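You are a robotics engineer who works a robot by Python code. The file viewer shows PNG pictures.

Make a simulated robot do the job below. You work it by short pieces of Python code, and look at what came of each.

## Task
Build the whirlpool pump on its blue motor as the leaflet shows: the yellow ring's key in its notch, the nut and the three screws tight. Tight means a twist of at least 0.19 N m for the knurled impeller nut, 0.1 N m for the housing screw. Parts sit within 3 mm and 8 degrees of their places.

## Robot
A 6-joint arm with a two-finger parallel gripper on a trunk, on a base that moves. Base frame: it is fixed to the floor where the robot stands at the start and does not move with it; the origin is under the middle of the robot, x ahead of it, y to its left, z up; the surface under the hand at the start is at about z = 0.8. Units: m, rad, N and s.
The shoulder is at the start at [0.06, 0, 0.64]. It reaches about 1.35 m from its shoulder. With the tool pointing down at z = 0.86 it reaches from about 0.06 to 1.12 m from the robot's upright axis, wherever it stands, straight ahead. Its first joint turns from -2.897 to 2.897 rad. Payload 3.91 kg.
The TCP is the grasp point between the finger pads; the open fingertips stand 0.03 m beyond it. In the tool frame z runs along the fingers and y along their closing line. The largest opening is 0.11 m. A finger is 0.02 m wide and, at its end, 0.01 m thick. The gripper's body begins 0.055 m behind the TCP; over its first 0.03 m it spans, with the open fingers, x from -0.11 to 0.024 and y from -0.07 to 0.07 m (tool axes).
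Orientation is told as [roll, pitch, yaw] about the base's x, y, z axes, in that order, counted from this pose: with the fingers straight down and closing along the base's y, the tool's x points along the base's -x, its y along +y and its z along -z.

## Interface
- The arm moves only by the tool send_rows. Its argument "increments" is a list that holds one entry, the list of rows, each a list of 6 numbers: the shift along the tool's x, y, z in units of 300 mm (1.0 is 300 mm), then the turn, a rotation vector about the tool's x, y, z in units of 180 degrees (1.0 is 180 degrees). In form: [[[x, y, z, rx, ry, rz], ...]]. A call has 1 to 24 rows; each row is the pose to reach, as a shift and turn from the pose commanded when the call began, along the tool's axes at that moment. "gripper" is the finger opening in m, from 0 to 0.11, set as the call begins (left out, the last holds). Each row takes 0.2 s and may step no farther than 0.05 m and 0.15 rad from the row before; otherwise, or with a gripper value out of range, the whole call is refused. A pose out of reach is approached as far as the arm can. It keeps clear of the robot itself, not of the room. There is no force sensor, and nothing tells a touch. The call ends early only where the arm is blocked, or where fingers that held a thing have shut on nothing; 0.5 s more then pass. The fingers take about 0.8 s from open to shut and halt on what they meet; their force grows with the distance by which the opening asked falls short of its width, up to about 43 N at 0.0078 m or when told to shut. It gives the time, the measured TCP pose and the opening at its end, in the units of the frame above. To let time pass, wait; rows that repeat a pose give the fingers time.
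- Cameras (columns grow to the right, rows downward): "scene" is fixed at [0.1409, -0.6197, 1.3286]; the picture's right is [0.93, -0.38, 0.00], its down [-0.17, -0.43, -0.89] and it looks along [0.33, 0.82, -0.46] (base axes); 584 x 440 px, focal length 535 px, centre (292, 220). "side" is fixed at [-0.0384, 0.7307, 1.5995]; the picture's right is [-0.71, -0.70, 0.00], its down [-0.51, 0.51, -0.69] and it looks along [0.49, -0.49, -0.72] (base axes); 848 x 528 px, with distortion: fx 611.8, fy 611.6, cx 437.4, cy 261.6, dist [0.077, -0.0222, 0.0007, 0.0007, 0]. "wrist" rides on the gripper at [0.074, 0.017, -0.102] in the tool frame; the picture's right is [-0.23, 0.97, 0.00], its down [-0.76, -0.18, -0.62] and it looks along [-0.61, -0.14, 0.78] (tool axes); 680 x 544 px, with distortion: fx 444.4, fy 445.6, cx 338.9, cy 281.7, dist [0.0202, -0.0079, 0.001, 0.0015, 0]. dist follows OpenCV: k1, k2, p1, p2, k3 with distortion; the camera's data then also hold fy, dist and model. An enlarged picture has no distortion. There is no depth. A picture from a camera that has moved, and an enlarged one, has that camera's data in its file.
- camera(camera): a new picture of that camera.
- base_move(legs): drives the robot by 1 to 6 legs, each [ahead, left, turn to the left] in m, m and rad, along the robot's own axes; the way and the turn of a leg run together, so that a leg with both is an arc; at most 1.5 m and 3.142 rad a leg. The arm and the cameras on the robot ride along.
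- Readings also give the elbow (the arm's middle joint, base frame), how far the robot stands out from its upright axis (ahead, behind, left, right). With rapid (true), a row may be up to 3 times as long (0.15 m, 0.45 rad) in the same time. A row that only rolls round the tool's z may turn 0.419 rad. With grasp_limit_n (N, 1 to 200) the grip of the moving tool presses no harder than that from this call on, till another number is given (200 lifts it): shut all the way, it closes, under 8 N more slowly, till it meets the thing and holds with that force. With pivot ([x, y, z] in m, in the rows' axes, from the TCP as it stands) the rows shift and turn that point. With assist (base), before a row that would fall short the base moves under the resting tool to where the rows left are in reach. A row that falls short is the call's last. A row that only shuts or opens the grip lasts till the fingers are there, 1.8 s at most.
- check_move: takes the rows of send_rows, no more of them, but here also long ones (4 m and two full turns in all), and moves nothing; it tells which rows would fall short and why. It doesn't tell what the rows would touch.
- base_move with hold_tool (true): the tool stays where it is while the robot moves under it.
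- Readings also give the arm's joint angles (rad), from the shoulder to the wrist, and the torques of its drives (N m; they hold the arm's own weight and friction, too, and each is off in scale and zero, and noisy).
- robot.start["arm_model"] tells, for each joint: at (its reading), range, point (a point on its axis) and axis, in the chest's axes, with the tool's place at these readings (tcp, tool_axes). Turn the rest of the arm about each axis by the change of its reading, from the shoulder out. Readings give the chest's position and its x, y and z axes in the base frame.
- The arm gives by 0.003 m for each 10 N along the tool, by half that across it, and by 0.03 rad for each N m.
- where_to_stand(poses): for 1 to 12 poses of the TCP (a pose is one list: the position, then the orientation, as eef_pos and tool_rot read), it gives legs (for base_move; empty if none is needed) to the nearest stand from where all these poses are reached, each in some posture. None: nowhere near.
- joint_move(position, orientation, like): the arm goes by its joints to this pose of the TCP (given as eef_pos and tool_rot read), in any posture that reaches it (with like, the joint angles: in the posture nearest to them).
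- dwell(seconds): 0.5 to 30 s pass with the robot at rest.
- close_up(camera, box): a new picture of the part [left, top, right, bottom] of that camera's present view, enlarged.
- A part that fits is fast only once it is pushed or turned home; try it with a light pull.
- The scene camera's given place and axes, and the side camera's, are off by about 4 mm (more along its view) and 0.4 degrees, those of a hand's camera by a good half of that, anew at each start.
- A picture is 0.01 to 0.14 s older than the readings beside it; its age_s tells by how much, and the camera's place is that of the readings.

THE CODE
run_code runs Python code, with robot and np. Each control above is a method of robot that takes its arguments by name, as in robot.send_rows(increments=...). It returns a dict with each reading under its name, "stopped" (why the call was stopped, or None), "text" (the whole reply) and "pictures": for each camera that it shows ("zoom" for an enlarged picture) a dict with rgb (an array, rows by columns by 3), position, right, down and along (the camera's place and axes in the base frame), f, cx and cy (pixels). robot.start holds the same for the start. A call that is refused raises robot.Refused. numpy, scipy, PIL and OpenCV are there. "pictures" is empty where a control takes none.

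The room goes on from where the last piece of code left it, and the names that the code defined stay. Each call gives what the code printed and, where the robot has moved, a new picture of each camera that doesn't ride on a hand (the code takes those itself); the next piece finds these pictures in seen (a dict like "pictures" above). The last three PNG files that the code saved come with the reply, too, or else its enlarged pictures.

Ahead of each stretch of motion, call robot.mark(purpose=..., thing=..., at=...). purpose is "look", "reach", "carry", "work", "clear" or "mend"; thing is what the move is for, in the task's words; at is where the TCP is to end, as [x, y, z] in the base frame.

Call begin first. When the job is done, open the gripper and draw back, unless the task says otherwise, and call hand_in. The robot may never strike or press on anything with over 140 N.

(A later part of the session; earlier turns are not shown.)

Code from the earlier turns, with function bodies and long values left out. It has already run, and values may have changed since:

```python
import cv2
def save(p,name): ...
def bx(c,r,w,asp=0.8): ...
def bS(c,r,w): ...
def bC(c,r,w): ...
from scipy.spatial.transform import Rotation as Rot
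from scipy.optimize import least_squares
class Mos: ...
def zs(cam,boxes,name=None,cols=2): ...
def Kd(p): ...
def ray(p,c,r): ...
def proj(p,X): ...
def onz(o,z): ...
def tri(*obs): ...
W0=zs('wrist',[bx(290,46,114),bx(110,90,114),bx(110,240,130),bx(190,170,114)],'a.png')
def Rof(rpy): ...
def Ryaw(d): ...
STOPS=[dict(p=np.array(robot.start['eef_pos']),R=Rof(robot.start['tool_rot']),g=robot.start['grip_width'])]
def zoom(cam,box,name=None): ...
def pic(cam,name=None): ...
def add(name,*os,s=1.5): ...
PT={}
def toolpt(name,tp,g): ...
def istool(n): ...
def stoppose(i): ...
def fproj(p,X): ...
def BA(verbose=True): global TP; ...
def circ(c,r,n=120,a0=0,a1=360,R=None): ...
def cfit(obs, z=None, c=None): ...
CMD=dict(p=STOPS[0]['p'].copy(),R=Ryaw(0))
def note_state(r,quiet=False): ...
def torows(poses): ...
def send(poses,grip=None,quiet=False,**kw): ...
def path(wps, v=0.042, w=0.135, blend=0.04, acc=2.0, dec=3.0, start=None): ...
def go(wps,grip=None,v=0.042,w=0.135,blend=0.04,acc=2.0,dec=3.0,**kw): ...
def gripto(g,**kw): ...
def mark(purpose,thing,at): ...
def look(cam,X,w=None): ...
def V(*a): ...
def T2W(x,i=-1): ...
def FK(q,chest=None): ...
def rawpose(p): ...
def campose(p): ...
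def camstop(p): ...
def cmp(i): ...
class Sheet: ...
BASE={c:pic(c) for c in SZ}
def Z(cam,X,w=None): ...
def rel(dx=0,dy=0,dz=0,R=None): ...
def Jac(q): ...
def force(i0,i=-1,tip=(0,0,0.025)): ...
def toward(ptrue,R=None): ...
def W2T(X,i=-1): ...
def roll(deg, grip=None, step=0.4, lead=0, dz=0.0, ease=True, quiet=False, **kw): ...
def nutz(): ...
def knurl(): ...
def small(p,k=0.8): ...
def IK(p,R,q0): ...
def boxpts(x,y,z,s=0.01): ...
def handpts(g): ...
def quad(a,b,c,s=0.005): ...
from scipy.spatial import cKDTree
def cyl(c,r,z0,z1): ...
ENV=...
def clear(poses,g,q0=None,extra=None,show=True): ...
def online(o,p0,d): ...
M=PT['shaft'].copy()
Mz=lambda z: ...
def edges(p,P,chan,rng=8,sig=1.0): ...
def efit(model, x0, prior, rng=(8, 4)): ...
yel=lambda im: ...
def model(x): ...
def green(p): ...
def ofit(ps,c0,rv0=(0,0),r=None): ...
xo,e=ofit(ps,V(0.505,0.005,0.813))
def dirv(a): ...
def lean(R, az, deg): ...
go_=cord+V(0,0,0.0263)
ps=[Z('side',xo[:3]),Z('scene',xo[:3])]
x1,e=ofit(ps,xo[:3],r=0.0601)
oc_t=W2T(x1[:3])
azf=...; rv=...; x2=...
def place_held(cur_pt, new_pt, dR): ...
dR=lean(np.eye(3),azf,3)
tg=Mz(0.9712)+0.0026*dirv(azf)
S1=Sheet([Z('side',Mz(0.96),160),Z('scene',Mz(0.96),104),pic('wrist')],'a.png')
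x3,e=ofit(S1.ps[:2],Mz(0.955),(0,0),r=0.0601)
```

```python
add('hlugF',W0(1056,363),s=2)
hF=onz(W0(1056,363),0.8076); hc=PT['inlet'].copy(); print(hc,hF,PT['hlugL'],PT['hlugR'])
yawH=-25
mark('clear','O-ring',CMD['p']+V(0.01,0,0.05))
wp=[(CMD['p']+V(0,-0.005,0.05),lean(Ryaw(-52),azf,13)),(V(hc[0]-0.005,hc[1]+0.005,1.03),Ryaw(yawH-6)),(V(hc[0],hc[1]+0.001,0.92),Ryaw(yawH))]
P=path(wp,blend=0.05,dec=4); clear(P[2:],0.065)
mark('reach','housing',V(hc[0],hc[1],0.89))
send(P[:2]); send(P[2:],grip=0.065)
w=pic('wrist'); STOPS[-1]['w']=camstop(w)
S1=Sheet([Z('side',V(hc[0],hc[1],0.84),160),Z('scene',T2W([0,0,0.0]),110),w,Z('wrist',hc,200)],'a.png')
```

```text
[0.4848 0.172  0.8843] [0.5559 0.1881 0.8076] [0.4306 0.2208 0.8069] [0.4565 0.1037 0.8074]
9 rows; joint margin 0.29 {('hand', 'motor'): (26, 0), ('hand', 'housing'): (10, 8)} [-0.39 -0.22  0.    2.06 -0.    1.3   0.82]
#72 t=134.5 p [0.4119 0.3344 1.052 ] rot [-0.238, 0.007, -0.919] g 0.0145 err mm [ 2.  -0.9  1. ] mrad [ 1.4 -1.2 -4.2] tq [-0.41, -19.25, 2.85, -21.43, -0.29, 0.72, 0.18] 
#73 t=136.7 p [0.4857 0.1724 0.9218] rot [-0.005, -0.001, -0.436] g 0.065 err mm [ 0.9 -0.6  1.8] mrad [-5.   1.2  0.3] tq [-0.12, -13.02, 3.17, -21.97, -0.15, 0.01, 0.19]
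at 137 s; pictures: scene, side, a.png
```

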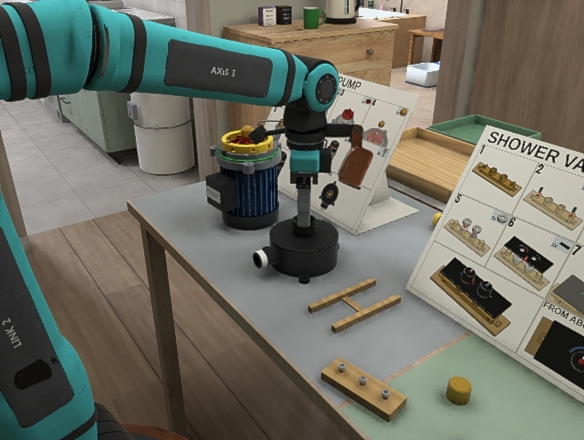

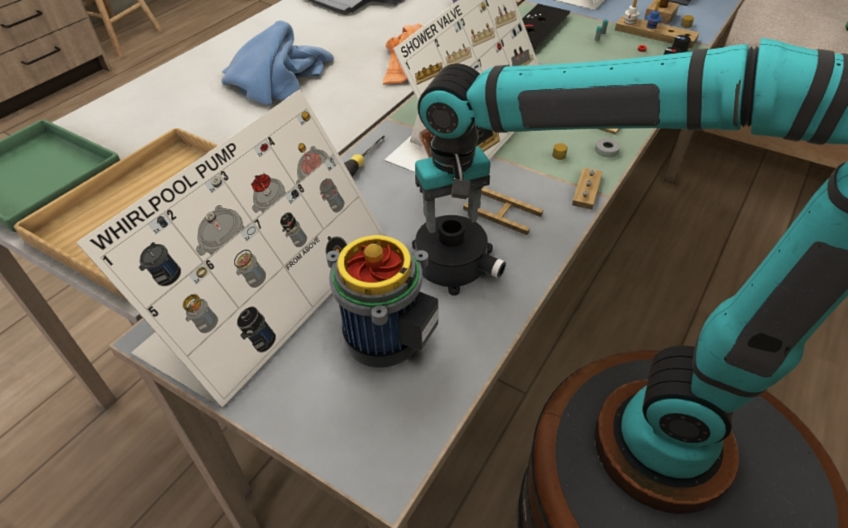

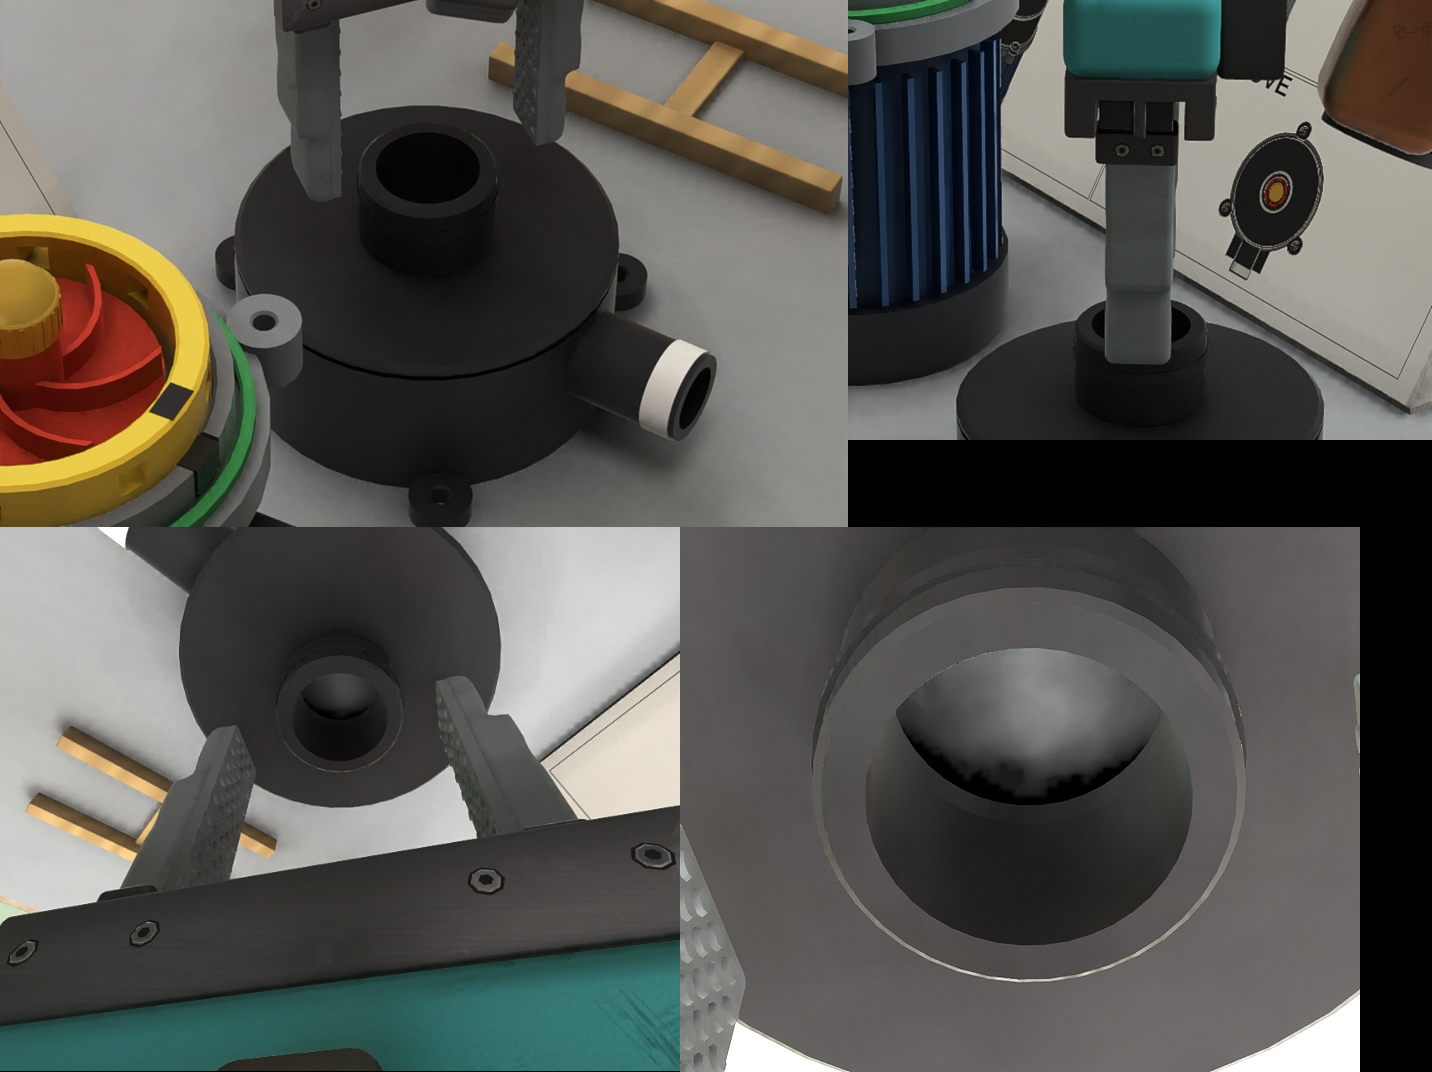

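```python
ic=cfit([S1(865,795),S1(1193,795),S1(1029,648),S1(1029,945)],z=0.8843); print(ic,W2T(ic[0]))
def rigid2(Aa,Bb):
    Aa=np.array(Aa)[:,:2];Bb=np.array(Bb)[:,:2]; a=Aa-Aa.mean(0); b=Bb-Bb.mean(0)
    th=np.arctan2((a[:,0]*b[:,1]-a[:,1]*b[:,0]).sum(),(a*b).sum()); R=np.array([[np.cos(th),-np.sin(th)],[np.sin(th),np.cos(th)]])
    return np.degrees(th),(lambda p:(np.array(p)[:2]-Aa.mean(0))@R.T+Bb.mean(0)),1000*np.abs(a@R.T-b).max()
th,fn,e=rigid2([PT['hlugL'],PT['hlugR'],hF,hc],[PT['lugL'],PT['lugR'],PT['lugF'],M]); print(th,e)
go([toward(V(ic[0][0],ic[0][1],0.8915))],v=0.016,acc=1,dec=2)
gripto(0.0,grasp_limit_n=200)
if 0.036<STOPS[-1]['g']<0.048:
    mark('carry','housing',Mz(1.045))
    Rh=Ryaw(yawH+th)
    go([rel(0,0,0.225),(Mz(1.125),Rh),(Mz(1.066)+V(0,0.001,0),Rh)],blend=0.035,dec=5,v=0.036)
    w=pic('wrist')
    S1=Sheet([Z('side',Mz(0.985),170),Z('scene',Mz(0.985),104),Z('side',PT['lugL']+V(0,0,0.02)),w])
    S1.draw([],'a.png',0.6)
```

```text
(array([0.4858, 0.1722, 0.8843]), np.float64(0.01692), np.float64(0.01)) [-0.0001  0.      0.0375]
4.60495060753975 0.540197230600073
#74 t=137.8 p [0.4841 0.1719 0.8929] rot [-0.004, 0.0, -0.433] g 0.065 err mm [-0.8 -0.9  3.2] mrad [-3.6  1.7  3.3] tq [-0.44, -13.81, 3.35, -21.67, -0.17, 0.0, 0.13] 
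#75 t=138.8 p [0.4836 0.1722 0.8928] rot [-0.004, 0.0, -0.433] g 0.0439 err mm [-1.3 -0.6  3.1] mrad [-3.6  1.7  3.3] tq [-0.74, -13.4, 3.0, -22.3, -0.36, 0.44, 0.21] 
#76 t=142.8 p [0.4471 0.3735 1.0681] rot [0.002, 0.001, -0.353] g 0.0439 err mm [0.8 0.8 2.1] mrad [2.2 0.2 3. ] tq [-0.27, -21.54, 3.34, -23.49, -0.25, 0.07, 0.08]
at 143 s; pictures: scene, side, a.png
```

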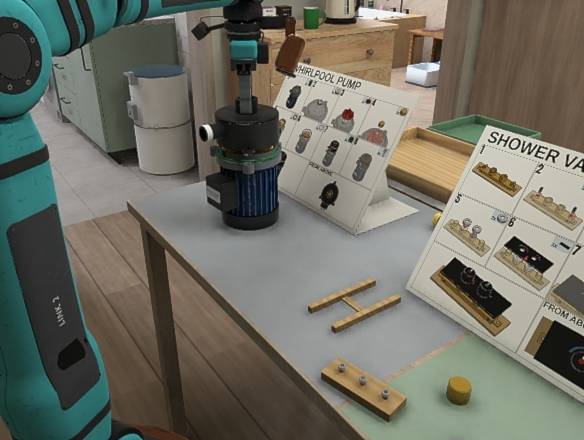

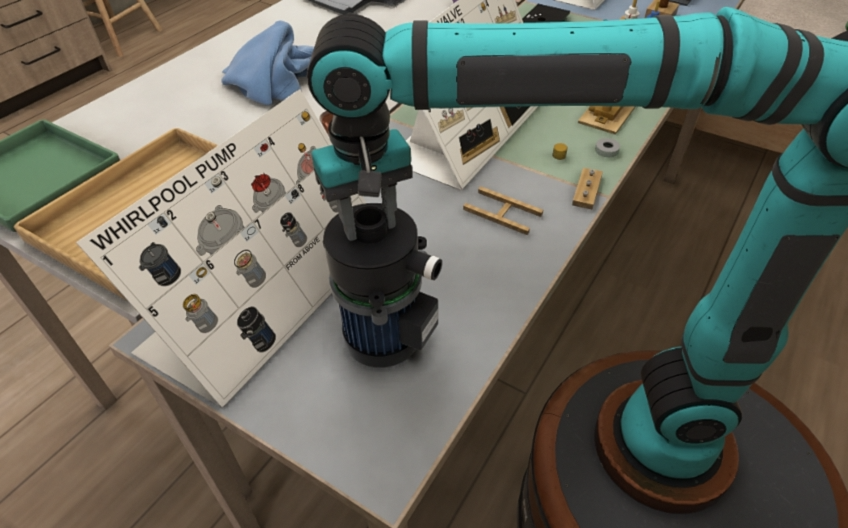

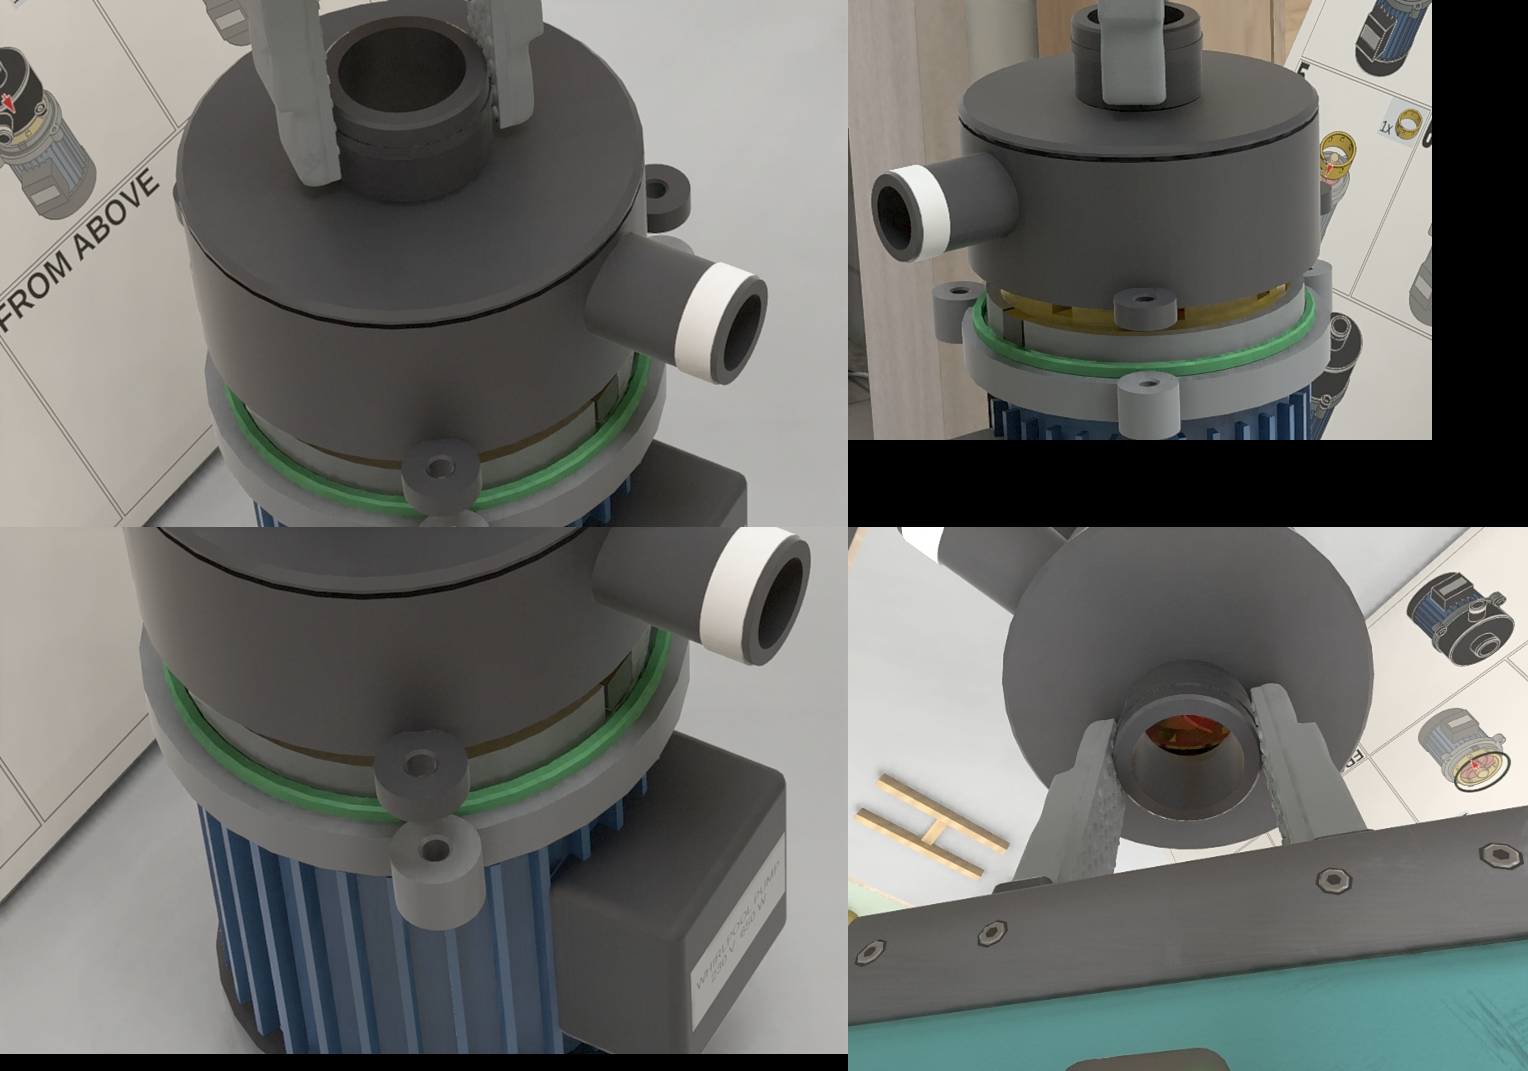

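```python
HP={'L':np.append((PT['lugL']-M)[:2],0.008),'R':np.append((PT['lugR']-M)[:2],0.008),'F':np.append((PT['lugF']-M)[:2],0.008),'I':V(0,0,0.0848)}
def hfit(obs,z0):
    def f(x):
        R=Rot.from_rotvec(x[3:]).as_matrix()
        return np.concatenate([fproj(o[0],x[:3]+R@HP[k])-o[1:] for k,o in obs]+[x[3:5]/0.005])
    s=least_squares(f,[M[0],M[1],z0,0,0,0],x_scale=0.001); print('off mm',1000*(s.x[:2]-M[:2]),'z',round(s.x[2],4),'rot deg',np.degrees(s.x[3:]),'res',np.round(s.fun,1)); return s.x
xh=hfit([('R',S1(658,188)),('L',S1(421,763)),('L',S1(441,466)),('I',S1(401,69)),('R',S1(1145,298)),('I',S1(1135,17))],0.975)
print(fproj(S1.ps[2],PT['lugL'])+[0,527],fproj(S1.ps[1],PT['lugR'])+[848,0],fproj(S1.ps[1],PT['lugL'])+[848,0])
```

```text
off mm [0.3506 0.3386] z 0.9742 rot deg [-0.1425  0.0682 -0.3302] res [-1.  -0.4  0.1  0.6 -0.1  1.   1.7 -0.  -0.6 -0.6  2.  -0.6 -0.5  0.2]
[434.8899 849.1388] [1148.2421  382.4653] [960.486  290.5876]
at 143 s; pictures: none, as the robot has not moved
```

```python
Rn=Ryaw(yawH+th+0.33)
go([rel(-0.0003,-0.0002,-0.006,Rn),rel(-0.0003,-0.0002,-0.0265,Rn)],v=0.005,blend=0.003,acc=1,dec=3); print(force(76))
S1=Sheet([Z('side',Mz(0.975),170),Z('scene',Mz(0.985),104),Z('side',PT['lugL']+V(0,0,0.02)),Z('side',PT['lugR']+V(0,0,0.02))])
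S1.draw([],'a.png',0.6)
```

```text
#77 t=144.5 p [0.4454 0.3723 1.0465] rot [-0.001, -0.001, -0.354] g 0.0439 err mm [-0.6 -0.2  7. ] mrad [-1.3 -0.6 -3.8] tq [1.32, -16.36, 2.77, -16.5, -0.7, 0.93, 0.05] 
[ 1.1  4.1 11.6]
at 145 s; pictures: scene, side, a.png
```

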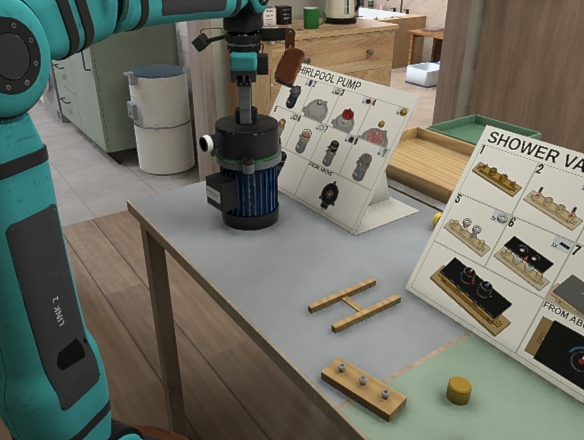

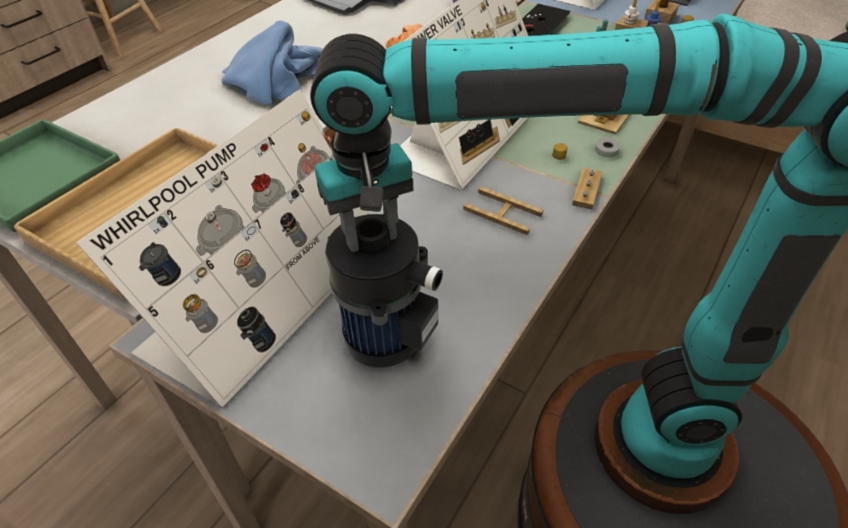

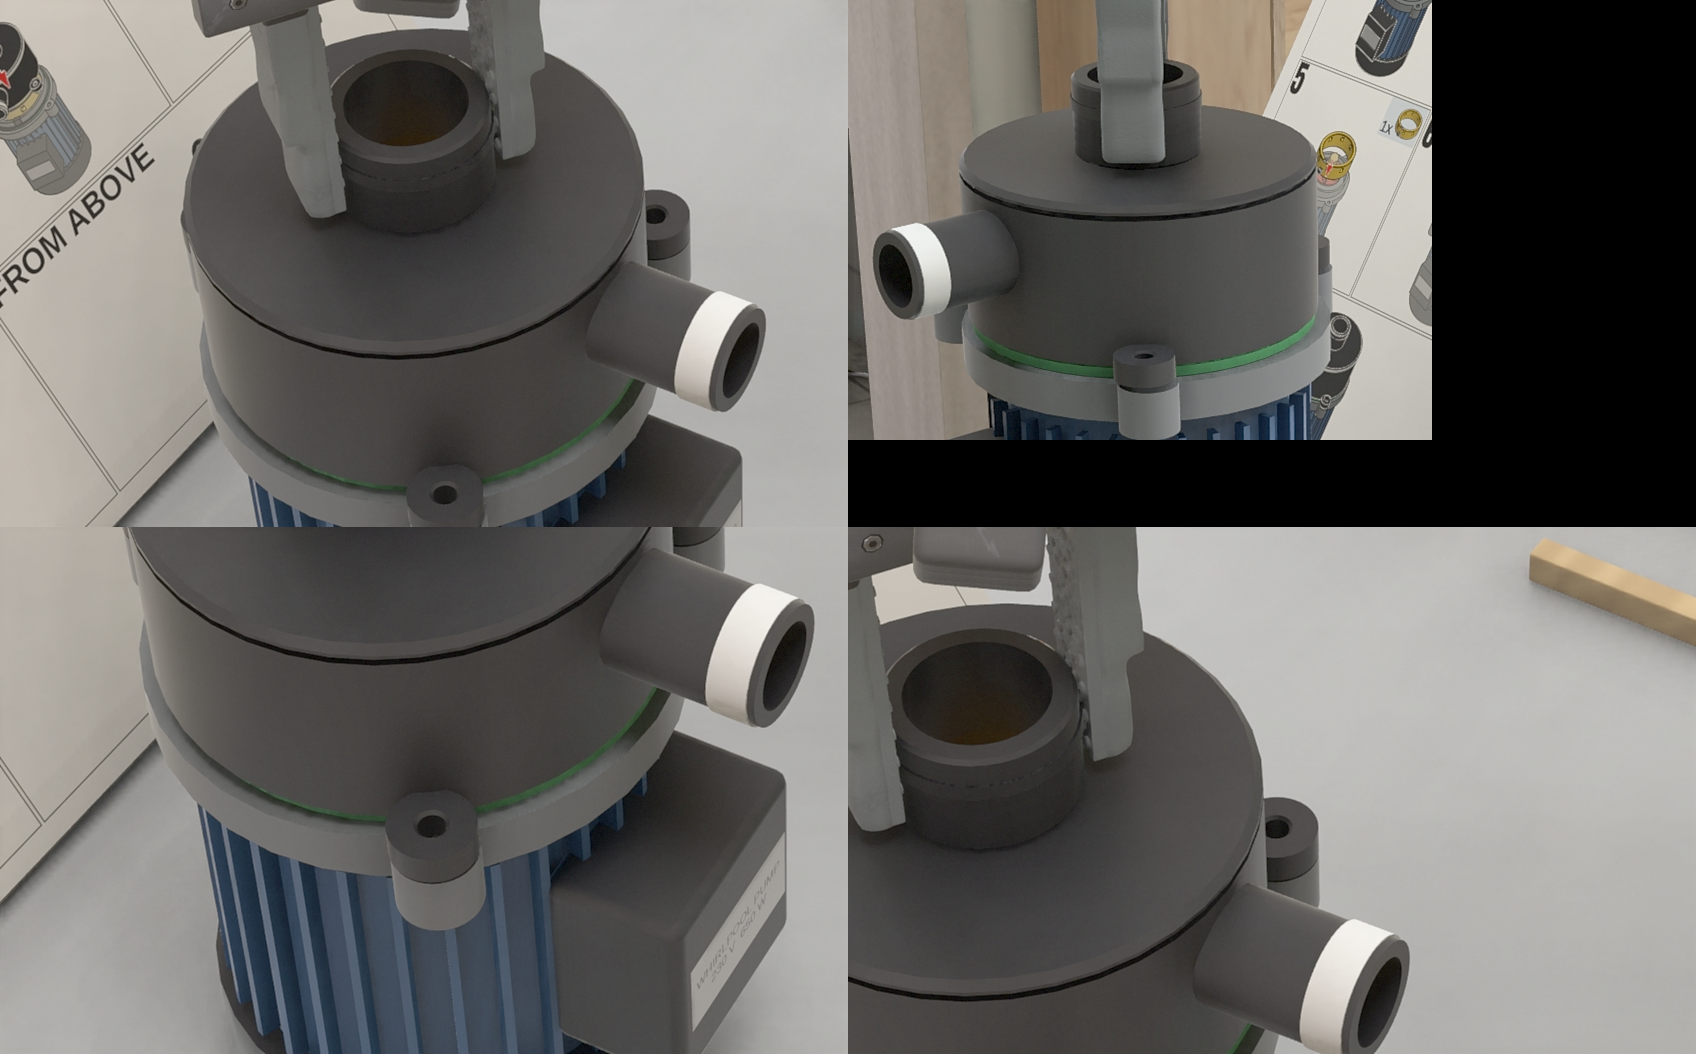

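```python
xh=hfit([('R',S1(1277,828)),('L',S1(431,824)),('I',S1(976,693)),('R',S1(1144,356)),('I',S1(1135,75))],0.955)
print(1000*(tri(S1(1277,828),S1(1144,356))[0]-PT['lugR']))
im=S1.ps[1]['rgb'][300:440,220:380]; save(cv2.resize((255*(im/255.)**0.6).astype(np.uint8),None,fx=5,fy=5,interpolation=cv2.INTER_CUBIC),'a.png')
```

```text
off mm [-0.7697  0.6683] z 0.9537 rot deg [-0.0099  0.1422 -0.1751] res [-0.5 -0.4 -0.2  1.2  1.2  0.  -0.2 -0.8  1.4 -0.2 -0.   0.5]
[-0.9654  0.5846  9.5504]
at 145 s; pictures: a.png
```

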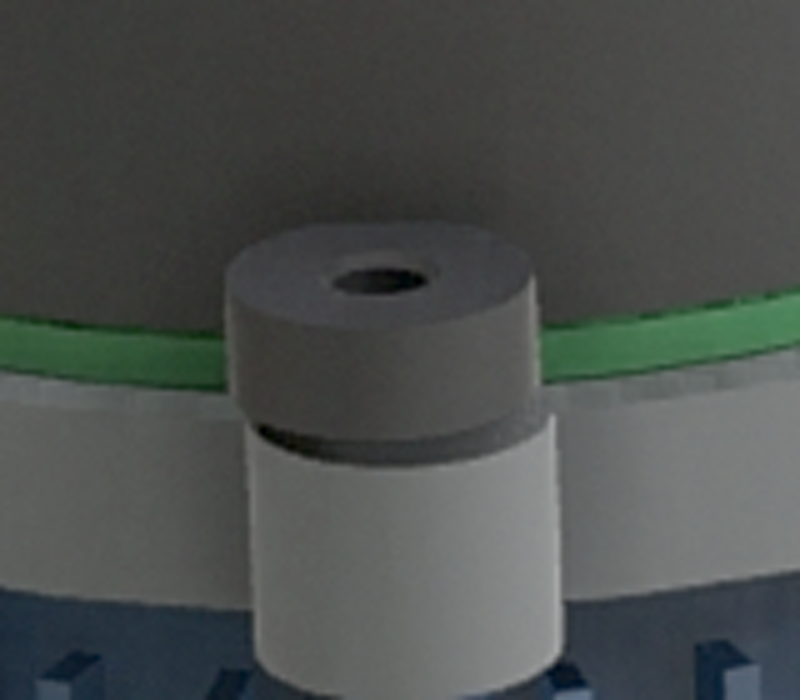

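```python
Rn=Ryaw(yawH+th+0.45)
send([rel(0.0003,0,0.0035,Rn),rel(0.0009,-0.0003,0.0052,Rn)]); print(force(76))
HB=[('side',bx(*proj(BASE['side'],PT['lugL']+V(0,0,0.02))[0],142,528/848)),('side',bx(*proj(BASE['side'],PT['lugR']+V(0,0,0.02))[0],142,528/848)),('scene',bx(*proj(BASE['scene'],Mz(0.985))[0],104,440/584))]
REFS=[('L',0,S1(431,824),16),('R',1,S1(1277,828),14),('R',2,S1(1144,356),13)]
def track(ref,p,h,sr=14):
    p0,c,r=ref; g=lambda im:np.log(im.astype(np.float32).mean(-1)+8)
    T=g(p0['rgb'])[r-h:r+h+1,c-h:c+h+1]; I=g(p['rgb'])[r-h-sr:r+h+sr+1,c-h-sr:c+h+sr+1]
    m=cv2.matchTemplate(cv2.resize(I,None,fx=4,fy=4,interpolation=cv2.INTER_CUBIC),cv2.resize(T,None,fx=4,fy=4,interpolation=cv2.INTER_CUBIC),cv2.TM_CCOEFF_NORMED)
    _,v,_,l=cv2.minMaxLoc(m); return (p,c+l[0]/4-sr,r+l[1]/4-sr),v
def hcheck(name='a.png'):
    ps=[zoom(c,b) for c,b in HB]; obs=[]
    for k,i,ref,h in REFS:
        o,v=track(ref,ps[i],h); obs.append((k,o)); print(k,o[1]-ref[1],o[2]-ref[2],round(v,2),end='; ')
    Sheet(ps,cols=3).draw([],name,0.6); return hfit(obs,0.954)
xh=hcheck()
```

```text
#78 t=145.3 p [0.445  0.3721 1.0461] rot [-0.002, -0.001, -0.345] g 0.0439 err mm [-1.9 -0.1  1.4] mrad [-2.2 -0.3  3.1] tq [0.18, -19.9, 2.86, -22.82, -0.44, 0.26, 0.18] 
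[-0.1  1.1  1.7]
L 5.25 -2.75 0.97; R 1.75 -3.75 0.96; R 3.0 0.5 0.98; off mm [-0.5354 -0.5618] z 0.9537 rot deg [0.0898 0.0283 0.164 ] res [-0.1  0.2  0.  -0.3 -0.1  0.2  0.3  0.1]
at 145 s; pictures: scene, side
```

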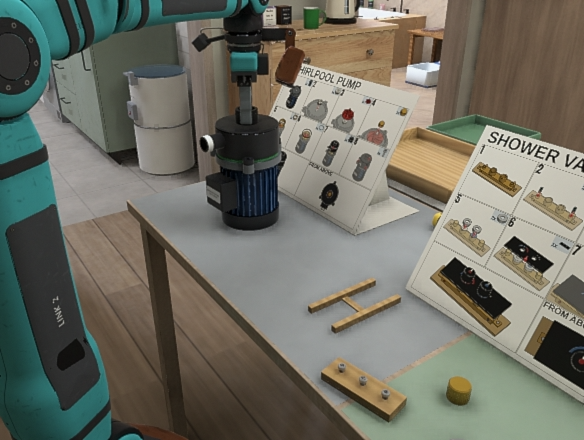

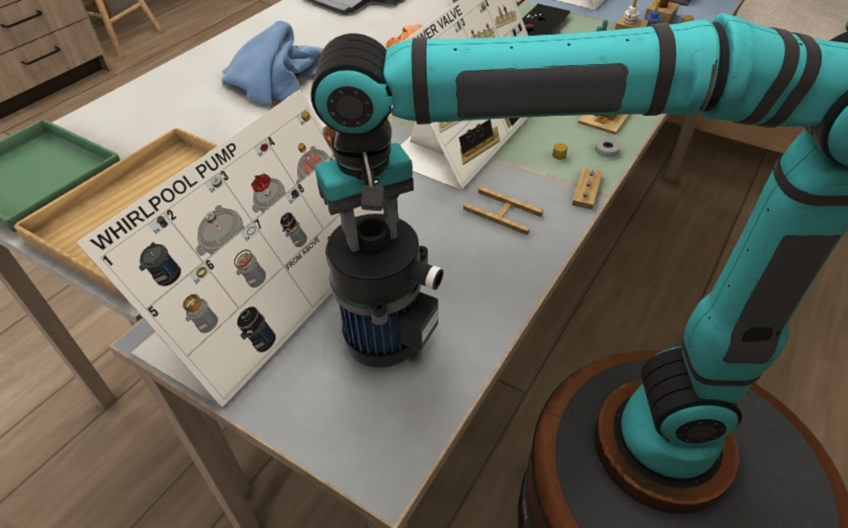

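```python
Rn=Ryaw(yawH+th+0.35)
send([rel(0.0006,0.0007,0,Rn)]); print(force(76))
xh=hcheck()
```

```text
#79 t=145.8 p [0.4465 0.3726 1.0472] rot [-0.003, -0.001, -0.345] g 0.0439 err mm [-1.  -0.3  2.5] mrad [-3.2  0.1  4.9] tq [-1.1, -20.02, 2.97, -23.26, -0.22, -0.17, 0.16] 
[-0.6 -1.   1.2]
L 0.75 -4.0 0.98; R -2.5 -5.25 0.98; R 5.25 -0.75 0.98; off mm [ 0.4356 -0.061 ] z 0.9538 rot deg [0.0577 0.0182 0.1735] res [-0.1  0.1 -0.  -0.2 -0.1  0.1  0.2  0.1]
at 146 s; pictures: scene, side
```

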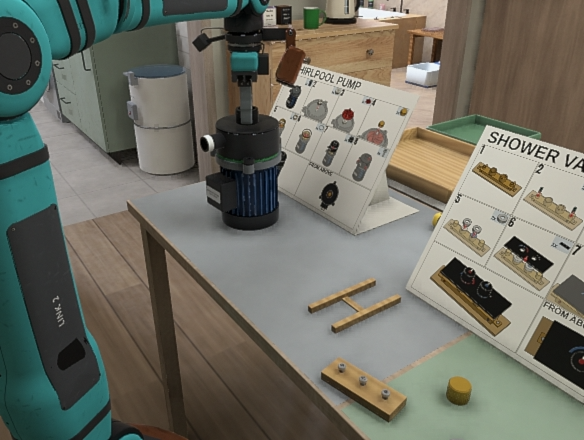

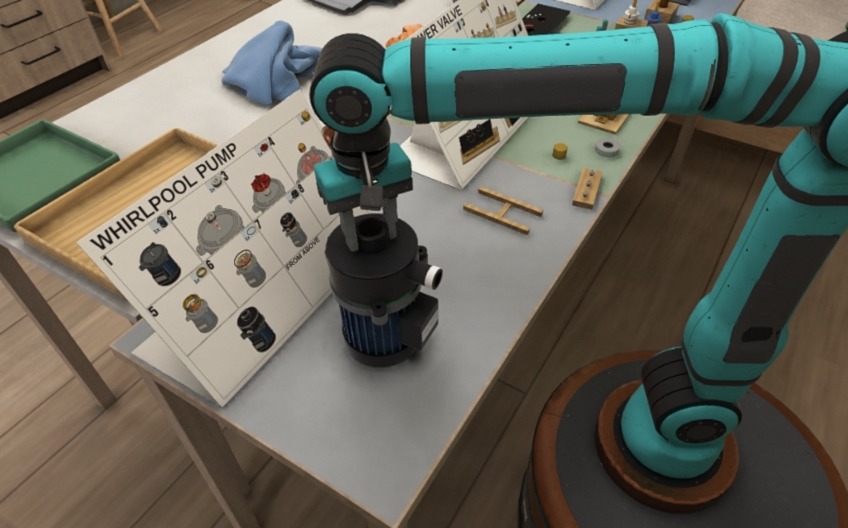

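```python
mark('clear','housing',Mz(1.1))
gripto(0.062)
ENV.pop('housing'); ENV['motor']=cKDTree(np.vstack([cyl(M,0.085,0.8,0.962),cyl(M,0.064,0.95,1.01),cyl(M,0.023,1.0,1.04)]))
s1=PT['scr1'].copy(); Rs=Ryaw(-32); XO=-0.0045
g1=V(s1[0],s1[1],0.846)-Rs@V(XO,0,0)
wp=[(Mz(1.105),Ryaw(-21)),(V(0.42,0.0,1.03),Ryaw(-30)),(g1+V(0,0,0.09),Rs),(g1+V(0,0.0008,0.012),Rs)]
P=path(wp,blend=0.04,dec=4); clear(P[2:],0.06)
mark('reach','housing screw',g1)
print([np.round(p,3) for p,_ in P[:4]])
send(P[:3],quiet=True); send(P[3:],grip=0.024)
w=pic('wrist'); STOPS[-1]['w']=camstop(w)
S1=Sheet([Z('side',T2W([0,0,-0.01])),Z('scene',T2W([0,0,0.02])),w,Z('wrist',s1)],'a.png')
```

```text
#80 t=146.3 p [0.4468 0.3735 1.0464] rot [-0.002, 0.002, -0.354] g 0.0621 err mm [-0.7  0.6  1.7] mrad [-1.2  2.6 -4.1] tq [-0.97, -19.29, 2.51, -21.98, -0.13, 0.23, 0.11] 
17 rows; joint margin 0.29 {('hand', 'motor'): (24, 1), ('hand', 'table'): (28, 16)} [ 0.36 -0.35  0.    2.28 -0.    1.22  0.2 ]
[array([0.447, 0.373, 1.055]), array([0.447, 0.37 , 1.086]), array([0.444, 0.335, 1.098]), array([0.441, 0.295, 1.089])]
#82 t=151.8 p [ 0.4064 -0.1283  0.8602] rot [0.001, 0.003, -0.556] g 0.0244 err mm [-0.5 -0.5  2.2] mrad [2.4 2.  2.5] tq [-1.04, -6.13, 3.3, -21.5, -0.26, 0.14, 0.16]
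at 152 s; pictures: scene, side, a.png
```

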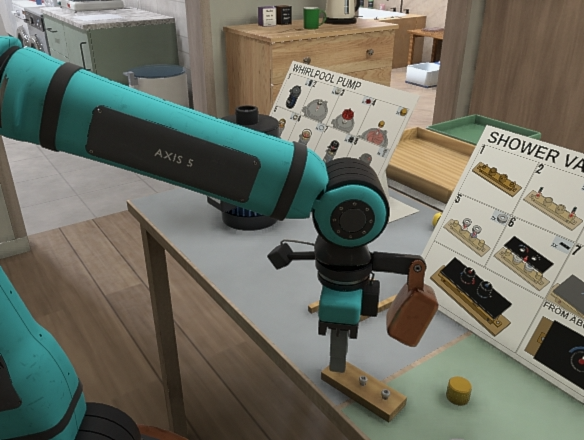

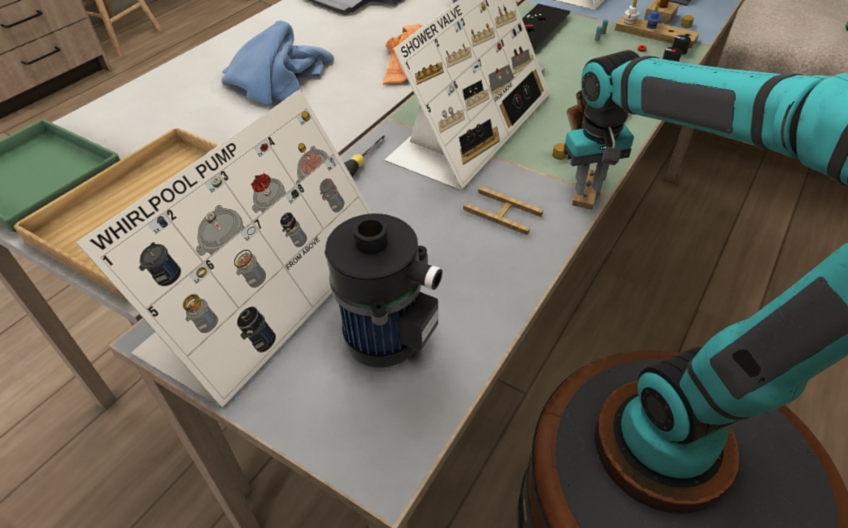

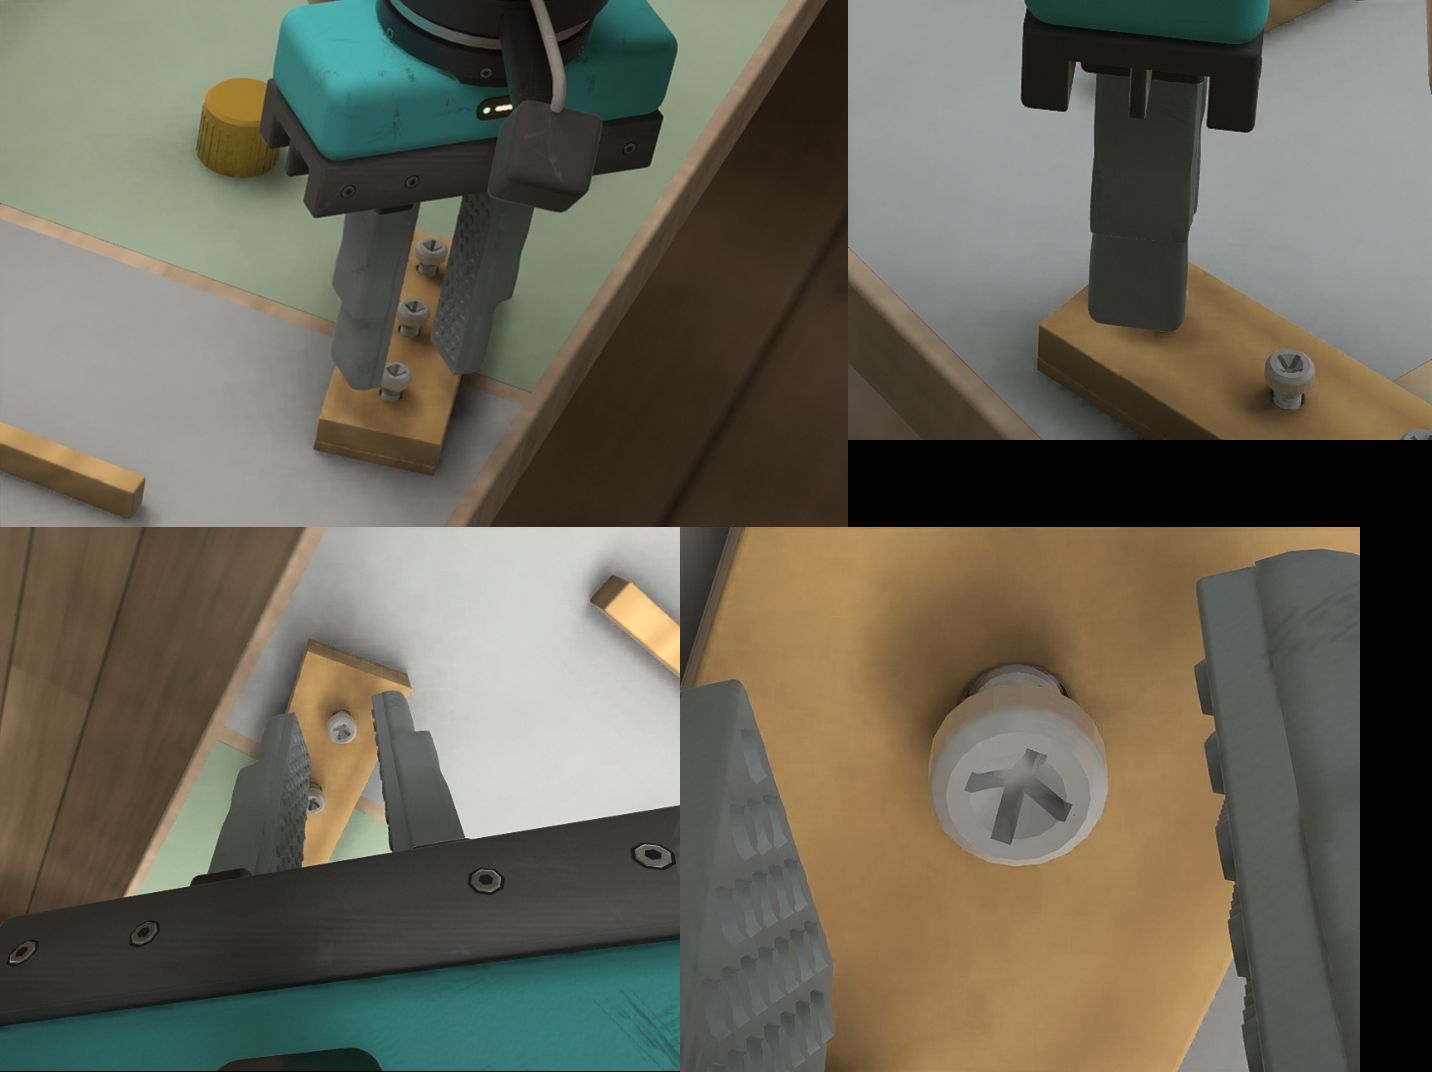

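```python
add('rs+2',S1(348,191)); add('rs+1',S1(412,182)); add('rs-2',S1(629,148)); add('scr1',S1(1018,798))
BA(); cmp(len(STOPS)-1); s1=PT['scr1'].copy(); M=PT['shaft'].copy(); print(s1,W2T(s1),PT['blk1'],PT['scr2'],PT['scr3'])
print(cfit([S1(928,785),S1(1108,785),S1(1018,866),S1(955,842),S1(1082,842)],z=s1[2]-0.001))
g1=V(s1[0],s1[1],s1[2]+0.0235)-Rs@V(XO,0,0)
go([toward(g1)],v=0.008,acc=1,dec=2)
gripto(0.0,grasp_limit_n=20)
S1=Sheet([Z('side',T2W([0,0,0.01])),Z('wrist',T2W([XO,0,0.025]))],'a.png')
```

```text
scene [ 0.0049 -0.0011 -0.002  -0.0009 -0.0001  0.0082]
side [ 0.0019 -0.0008  0.0028 -0.0015  0.0022 -0.0021]
wrist [-0.0016  0.0028  0.0034 -0.0006  0.0031 -0.0003]
TP [ 0.0233  0.0252  0.0459 -0.0633  0.0098  0.0005  0.0303] rms 0.4629751753095571
  res hlugR side 0 [-3.0936 -0.5243]
  res hubH side 13 [-3.3165 -1.2966]
  res hlugL wrist 20 [1.4119 0.9739]
stop 17 [ 0.0002 -0.0006 -0.      0.0002  0.0008 -0.0002]
stop 20 [-0.0021  0.0004  0.0002  0.0002  0.0002 -0.    ]
stop 57 [ 0.0003  0.0003 -0.0002 -0.0001  0.0006 -0.0001]
stop 82 [ 0.0004  0.0001  0.0001 -0.     -0.      0.0007]
82 eef [ 0.   0.  -0.7] [-0.4 -0.1 -0.1] cmd [ 0.5  0.5 -2.9] [-2.8 -2.1 -2.6] cam [ 1.3 -0.1 -0.7] [ 1.1 -3.5 -1.1]
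[ 0.4107 -0.1314  0.8226] [-0.0054 -0.0004  0.0383] [ 0.4199 -0.1054  0.8125] [ 0.4256 -0.1627  0.8226] [ 0.4403 -0.1943  0.8226]
(array([ 0.4106, -0.1313,  0.8216]), np.float64(0.00546), np.float64(0.04))
#83 t=152.9 p [ 0.4075 -0.1292  0.8463] rot [0.001, 0.003, -0.556] g 0.0244 err mm [ 0.1 -0.7  3.1] mrad [2.4 2.  2.5] tq [-0.01, -5.72, 2.97, -21.29, -0.07, -0.01, 0.07] 
#84 t=154.3 p [ 0.4075 -0.1295  0.8464] rot [0.0, 0.005, -0.556] g 0.0101 err mm [ 0.1 -1.   3.2] mrad [2.6 4.2 2.5] tq [-0.99, -5.72, 3.21, -21.42, -0.19, 0.07, 0.13]
at 154 s; pictures: scene, side, a.png
```

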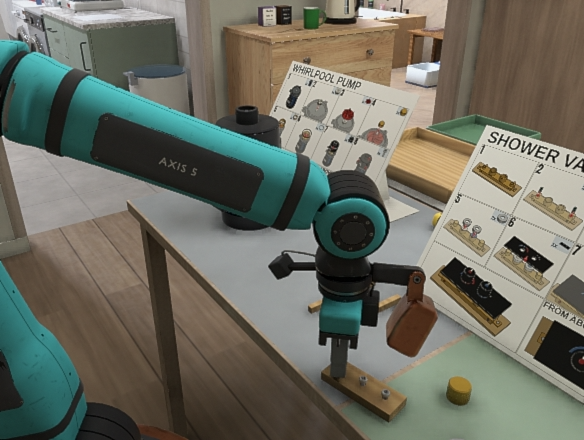

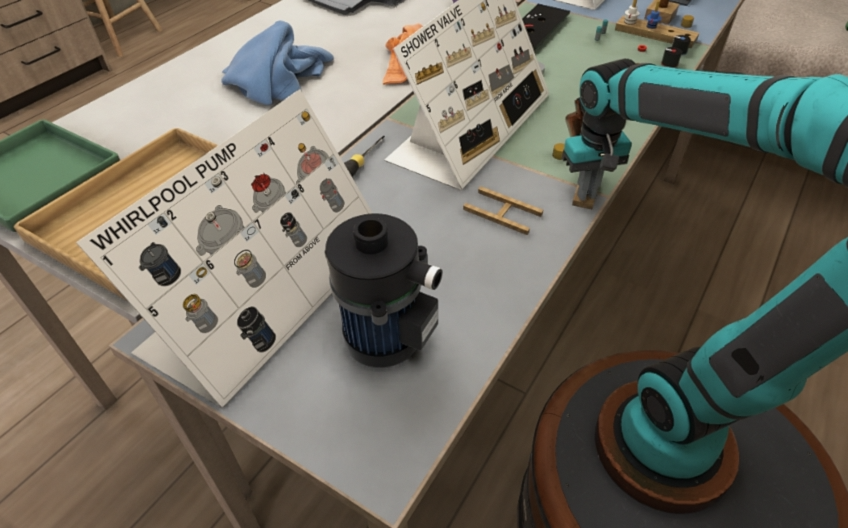

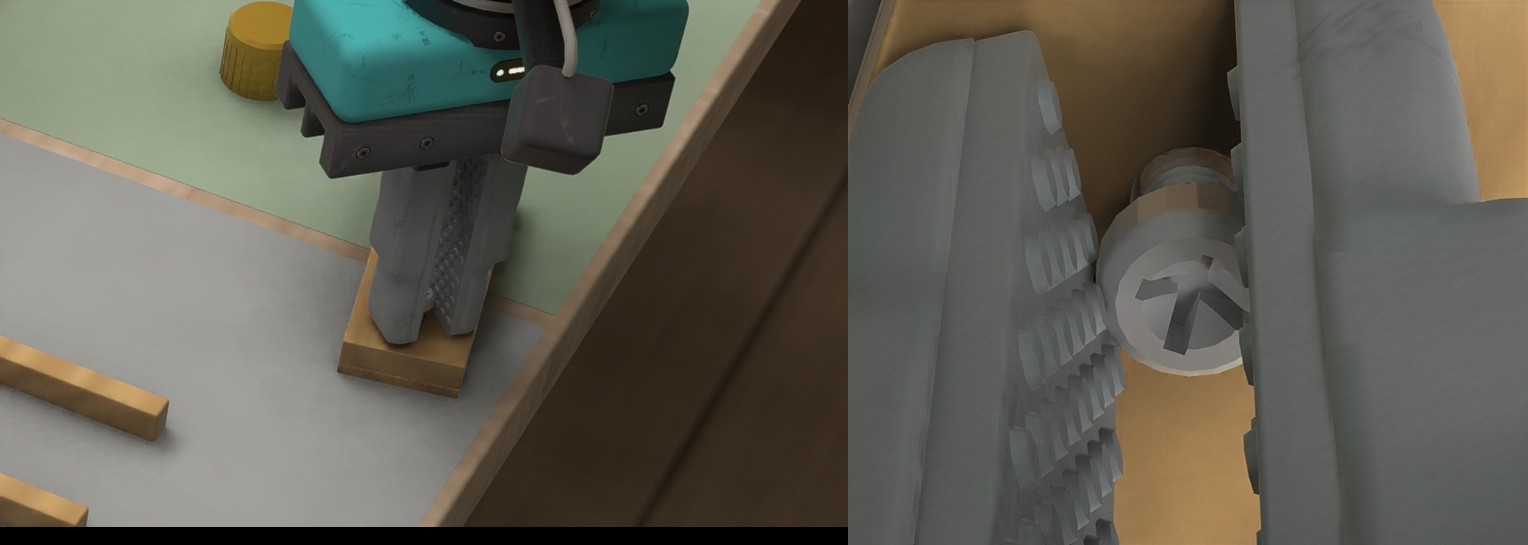

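```python
AZ={k:np.degrees(np.arctan2(*(PT['lug'+k]-M)[1::-1])) for k in 'LRF'}; print(AZ)
HOLE={k:V(*PT['lug'+k][:2],0.9617) for k in 'LRF'}
k='L'; Rk=Ryaw(AZ[k]-180); o=dirv(AZ[k])
t=HOLE[k]+V(0,0,0.052)-Rk@V(XO,0,0)
wp=[rel(0,0,0.05),(V(0.37,0.15,1.08),Rk),(t+0.02*o+V(0,0,0.065),Rk),(t+0.002*o+V(0,0.0006,0),Rk)]
scr=np.array([[XO,0,z] for z in (0.03,0.04,0.046)])
P=path(wp,blend=0.04,acc=3,dec=5); clear(P[2:],0.011,extra=scr)
mark('carry','housing screw',t-V(0,0,0.018))
send(P)
w=pic('wrist'); STOPS[-1]['w']=camstop(w)
S1=Sheet([Z('side',T2W([0,0,0.0])),Z('scene',T2W([0,0,0.0])),w,Z('wrist',T2W([XO,0,0.04]))]); S1.draw([],'a.png',0.7)
```

```text
{'L': np.float64(142.22359875962948), 'R': np.float64(-107.66664084738929), 'F': np.float64(17.51013838851627)}
19 rows; joint margin 0.35 {('hand', 'motor'): (6, 18), ('held', 'motor'): (6, 18)} [-0.92 -0.11  0.    1.79  0.    1.46  1.58]
#85 t=159.6 p [0.3836 0.4208 1.0157] rot [0.002, 0.004, -0.657] g 0.0101 err mm [ 0.3 -0.4  2. ] mrad [4.  1.9 2.3] tq [-0.06, -19.35, 2.48, -21.67, -0.25, 0.07, 0.1]
at 160 s; pictures: scene, side, a.png
```

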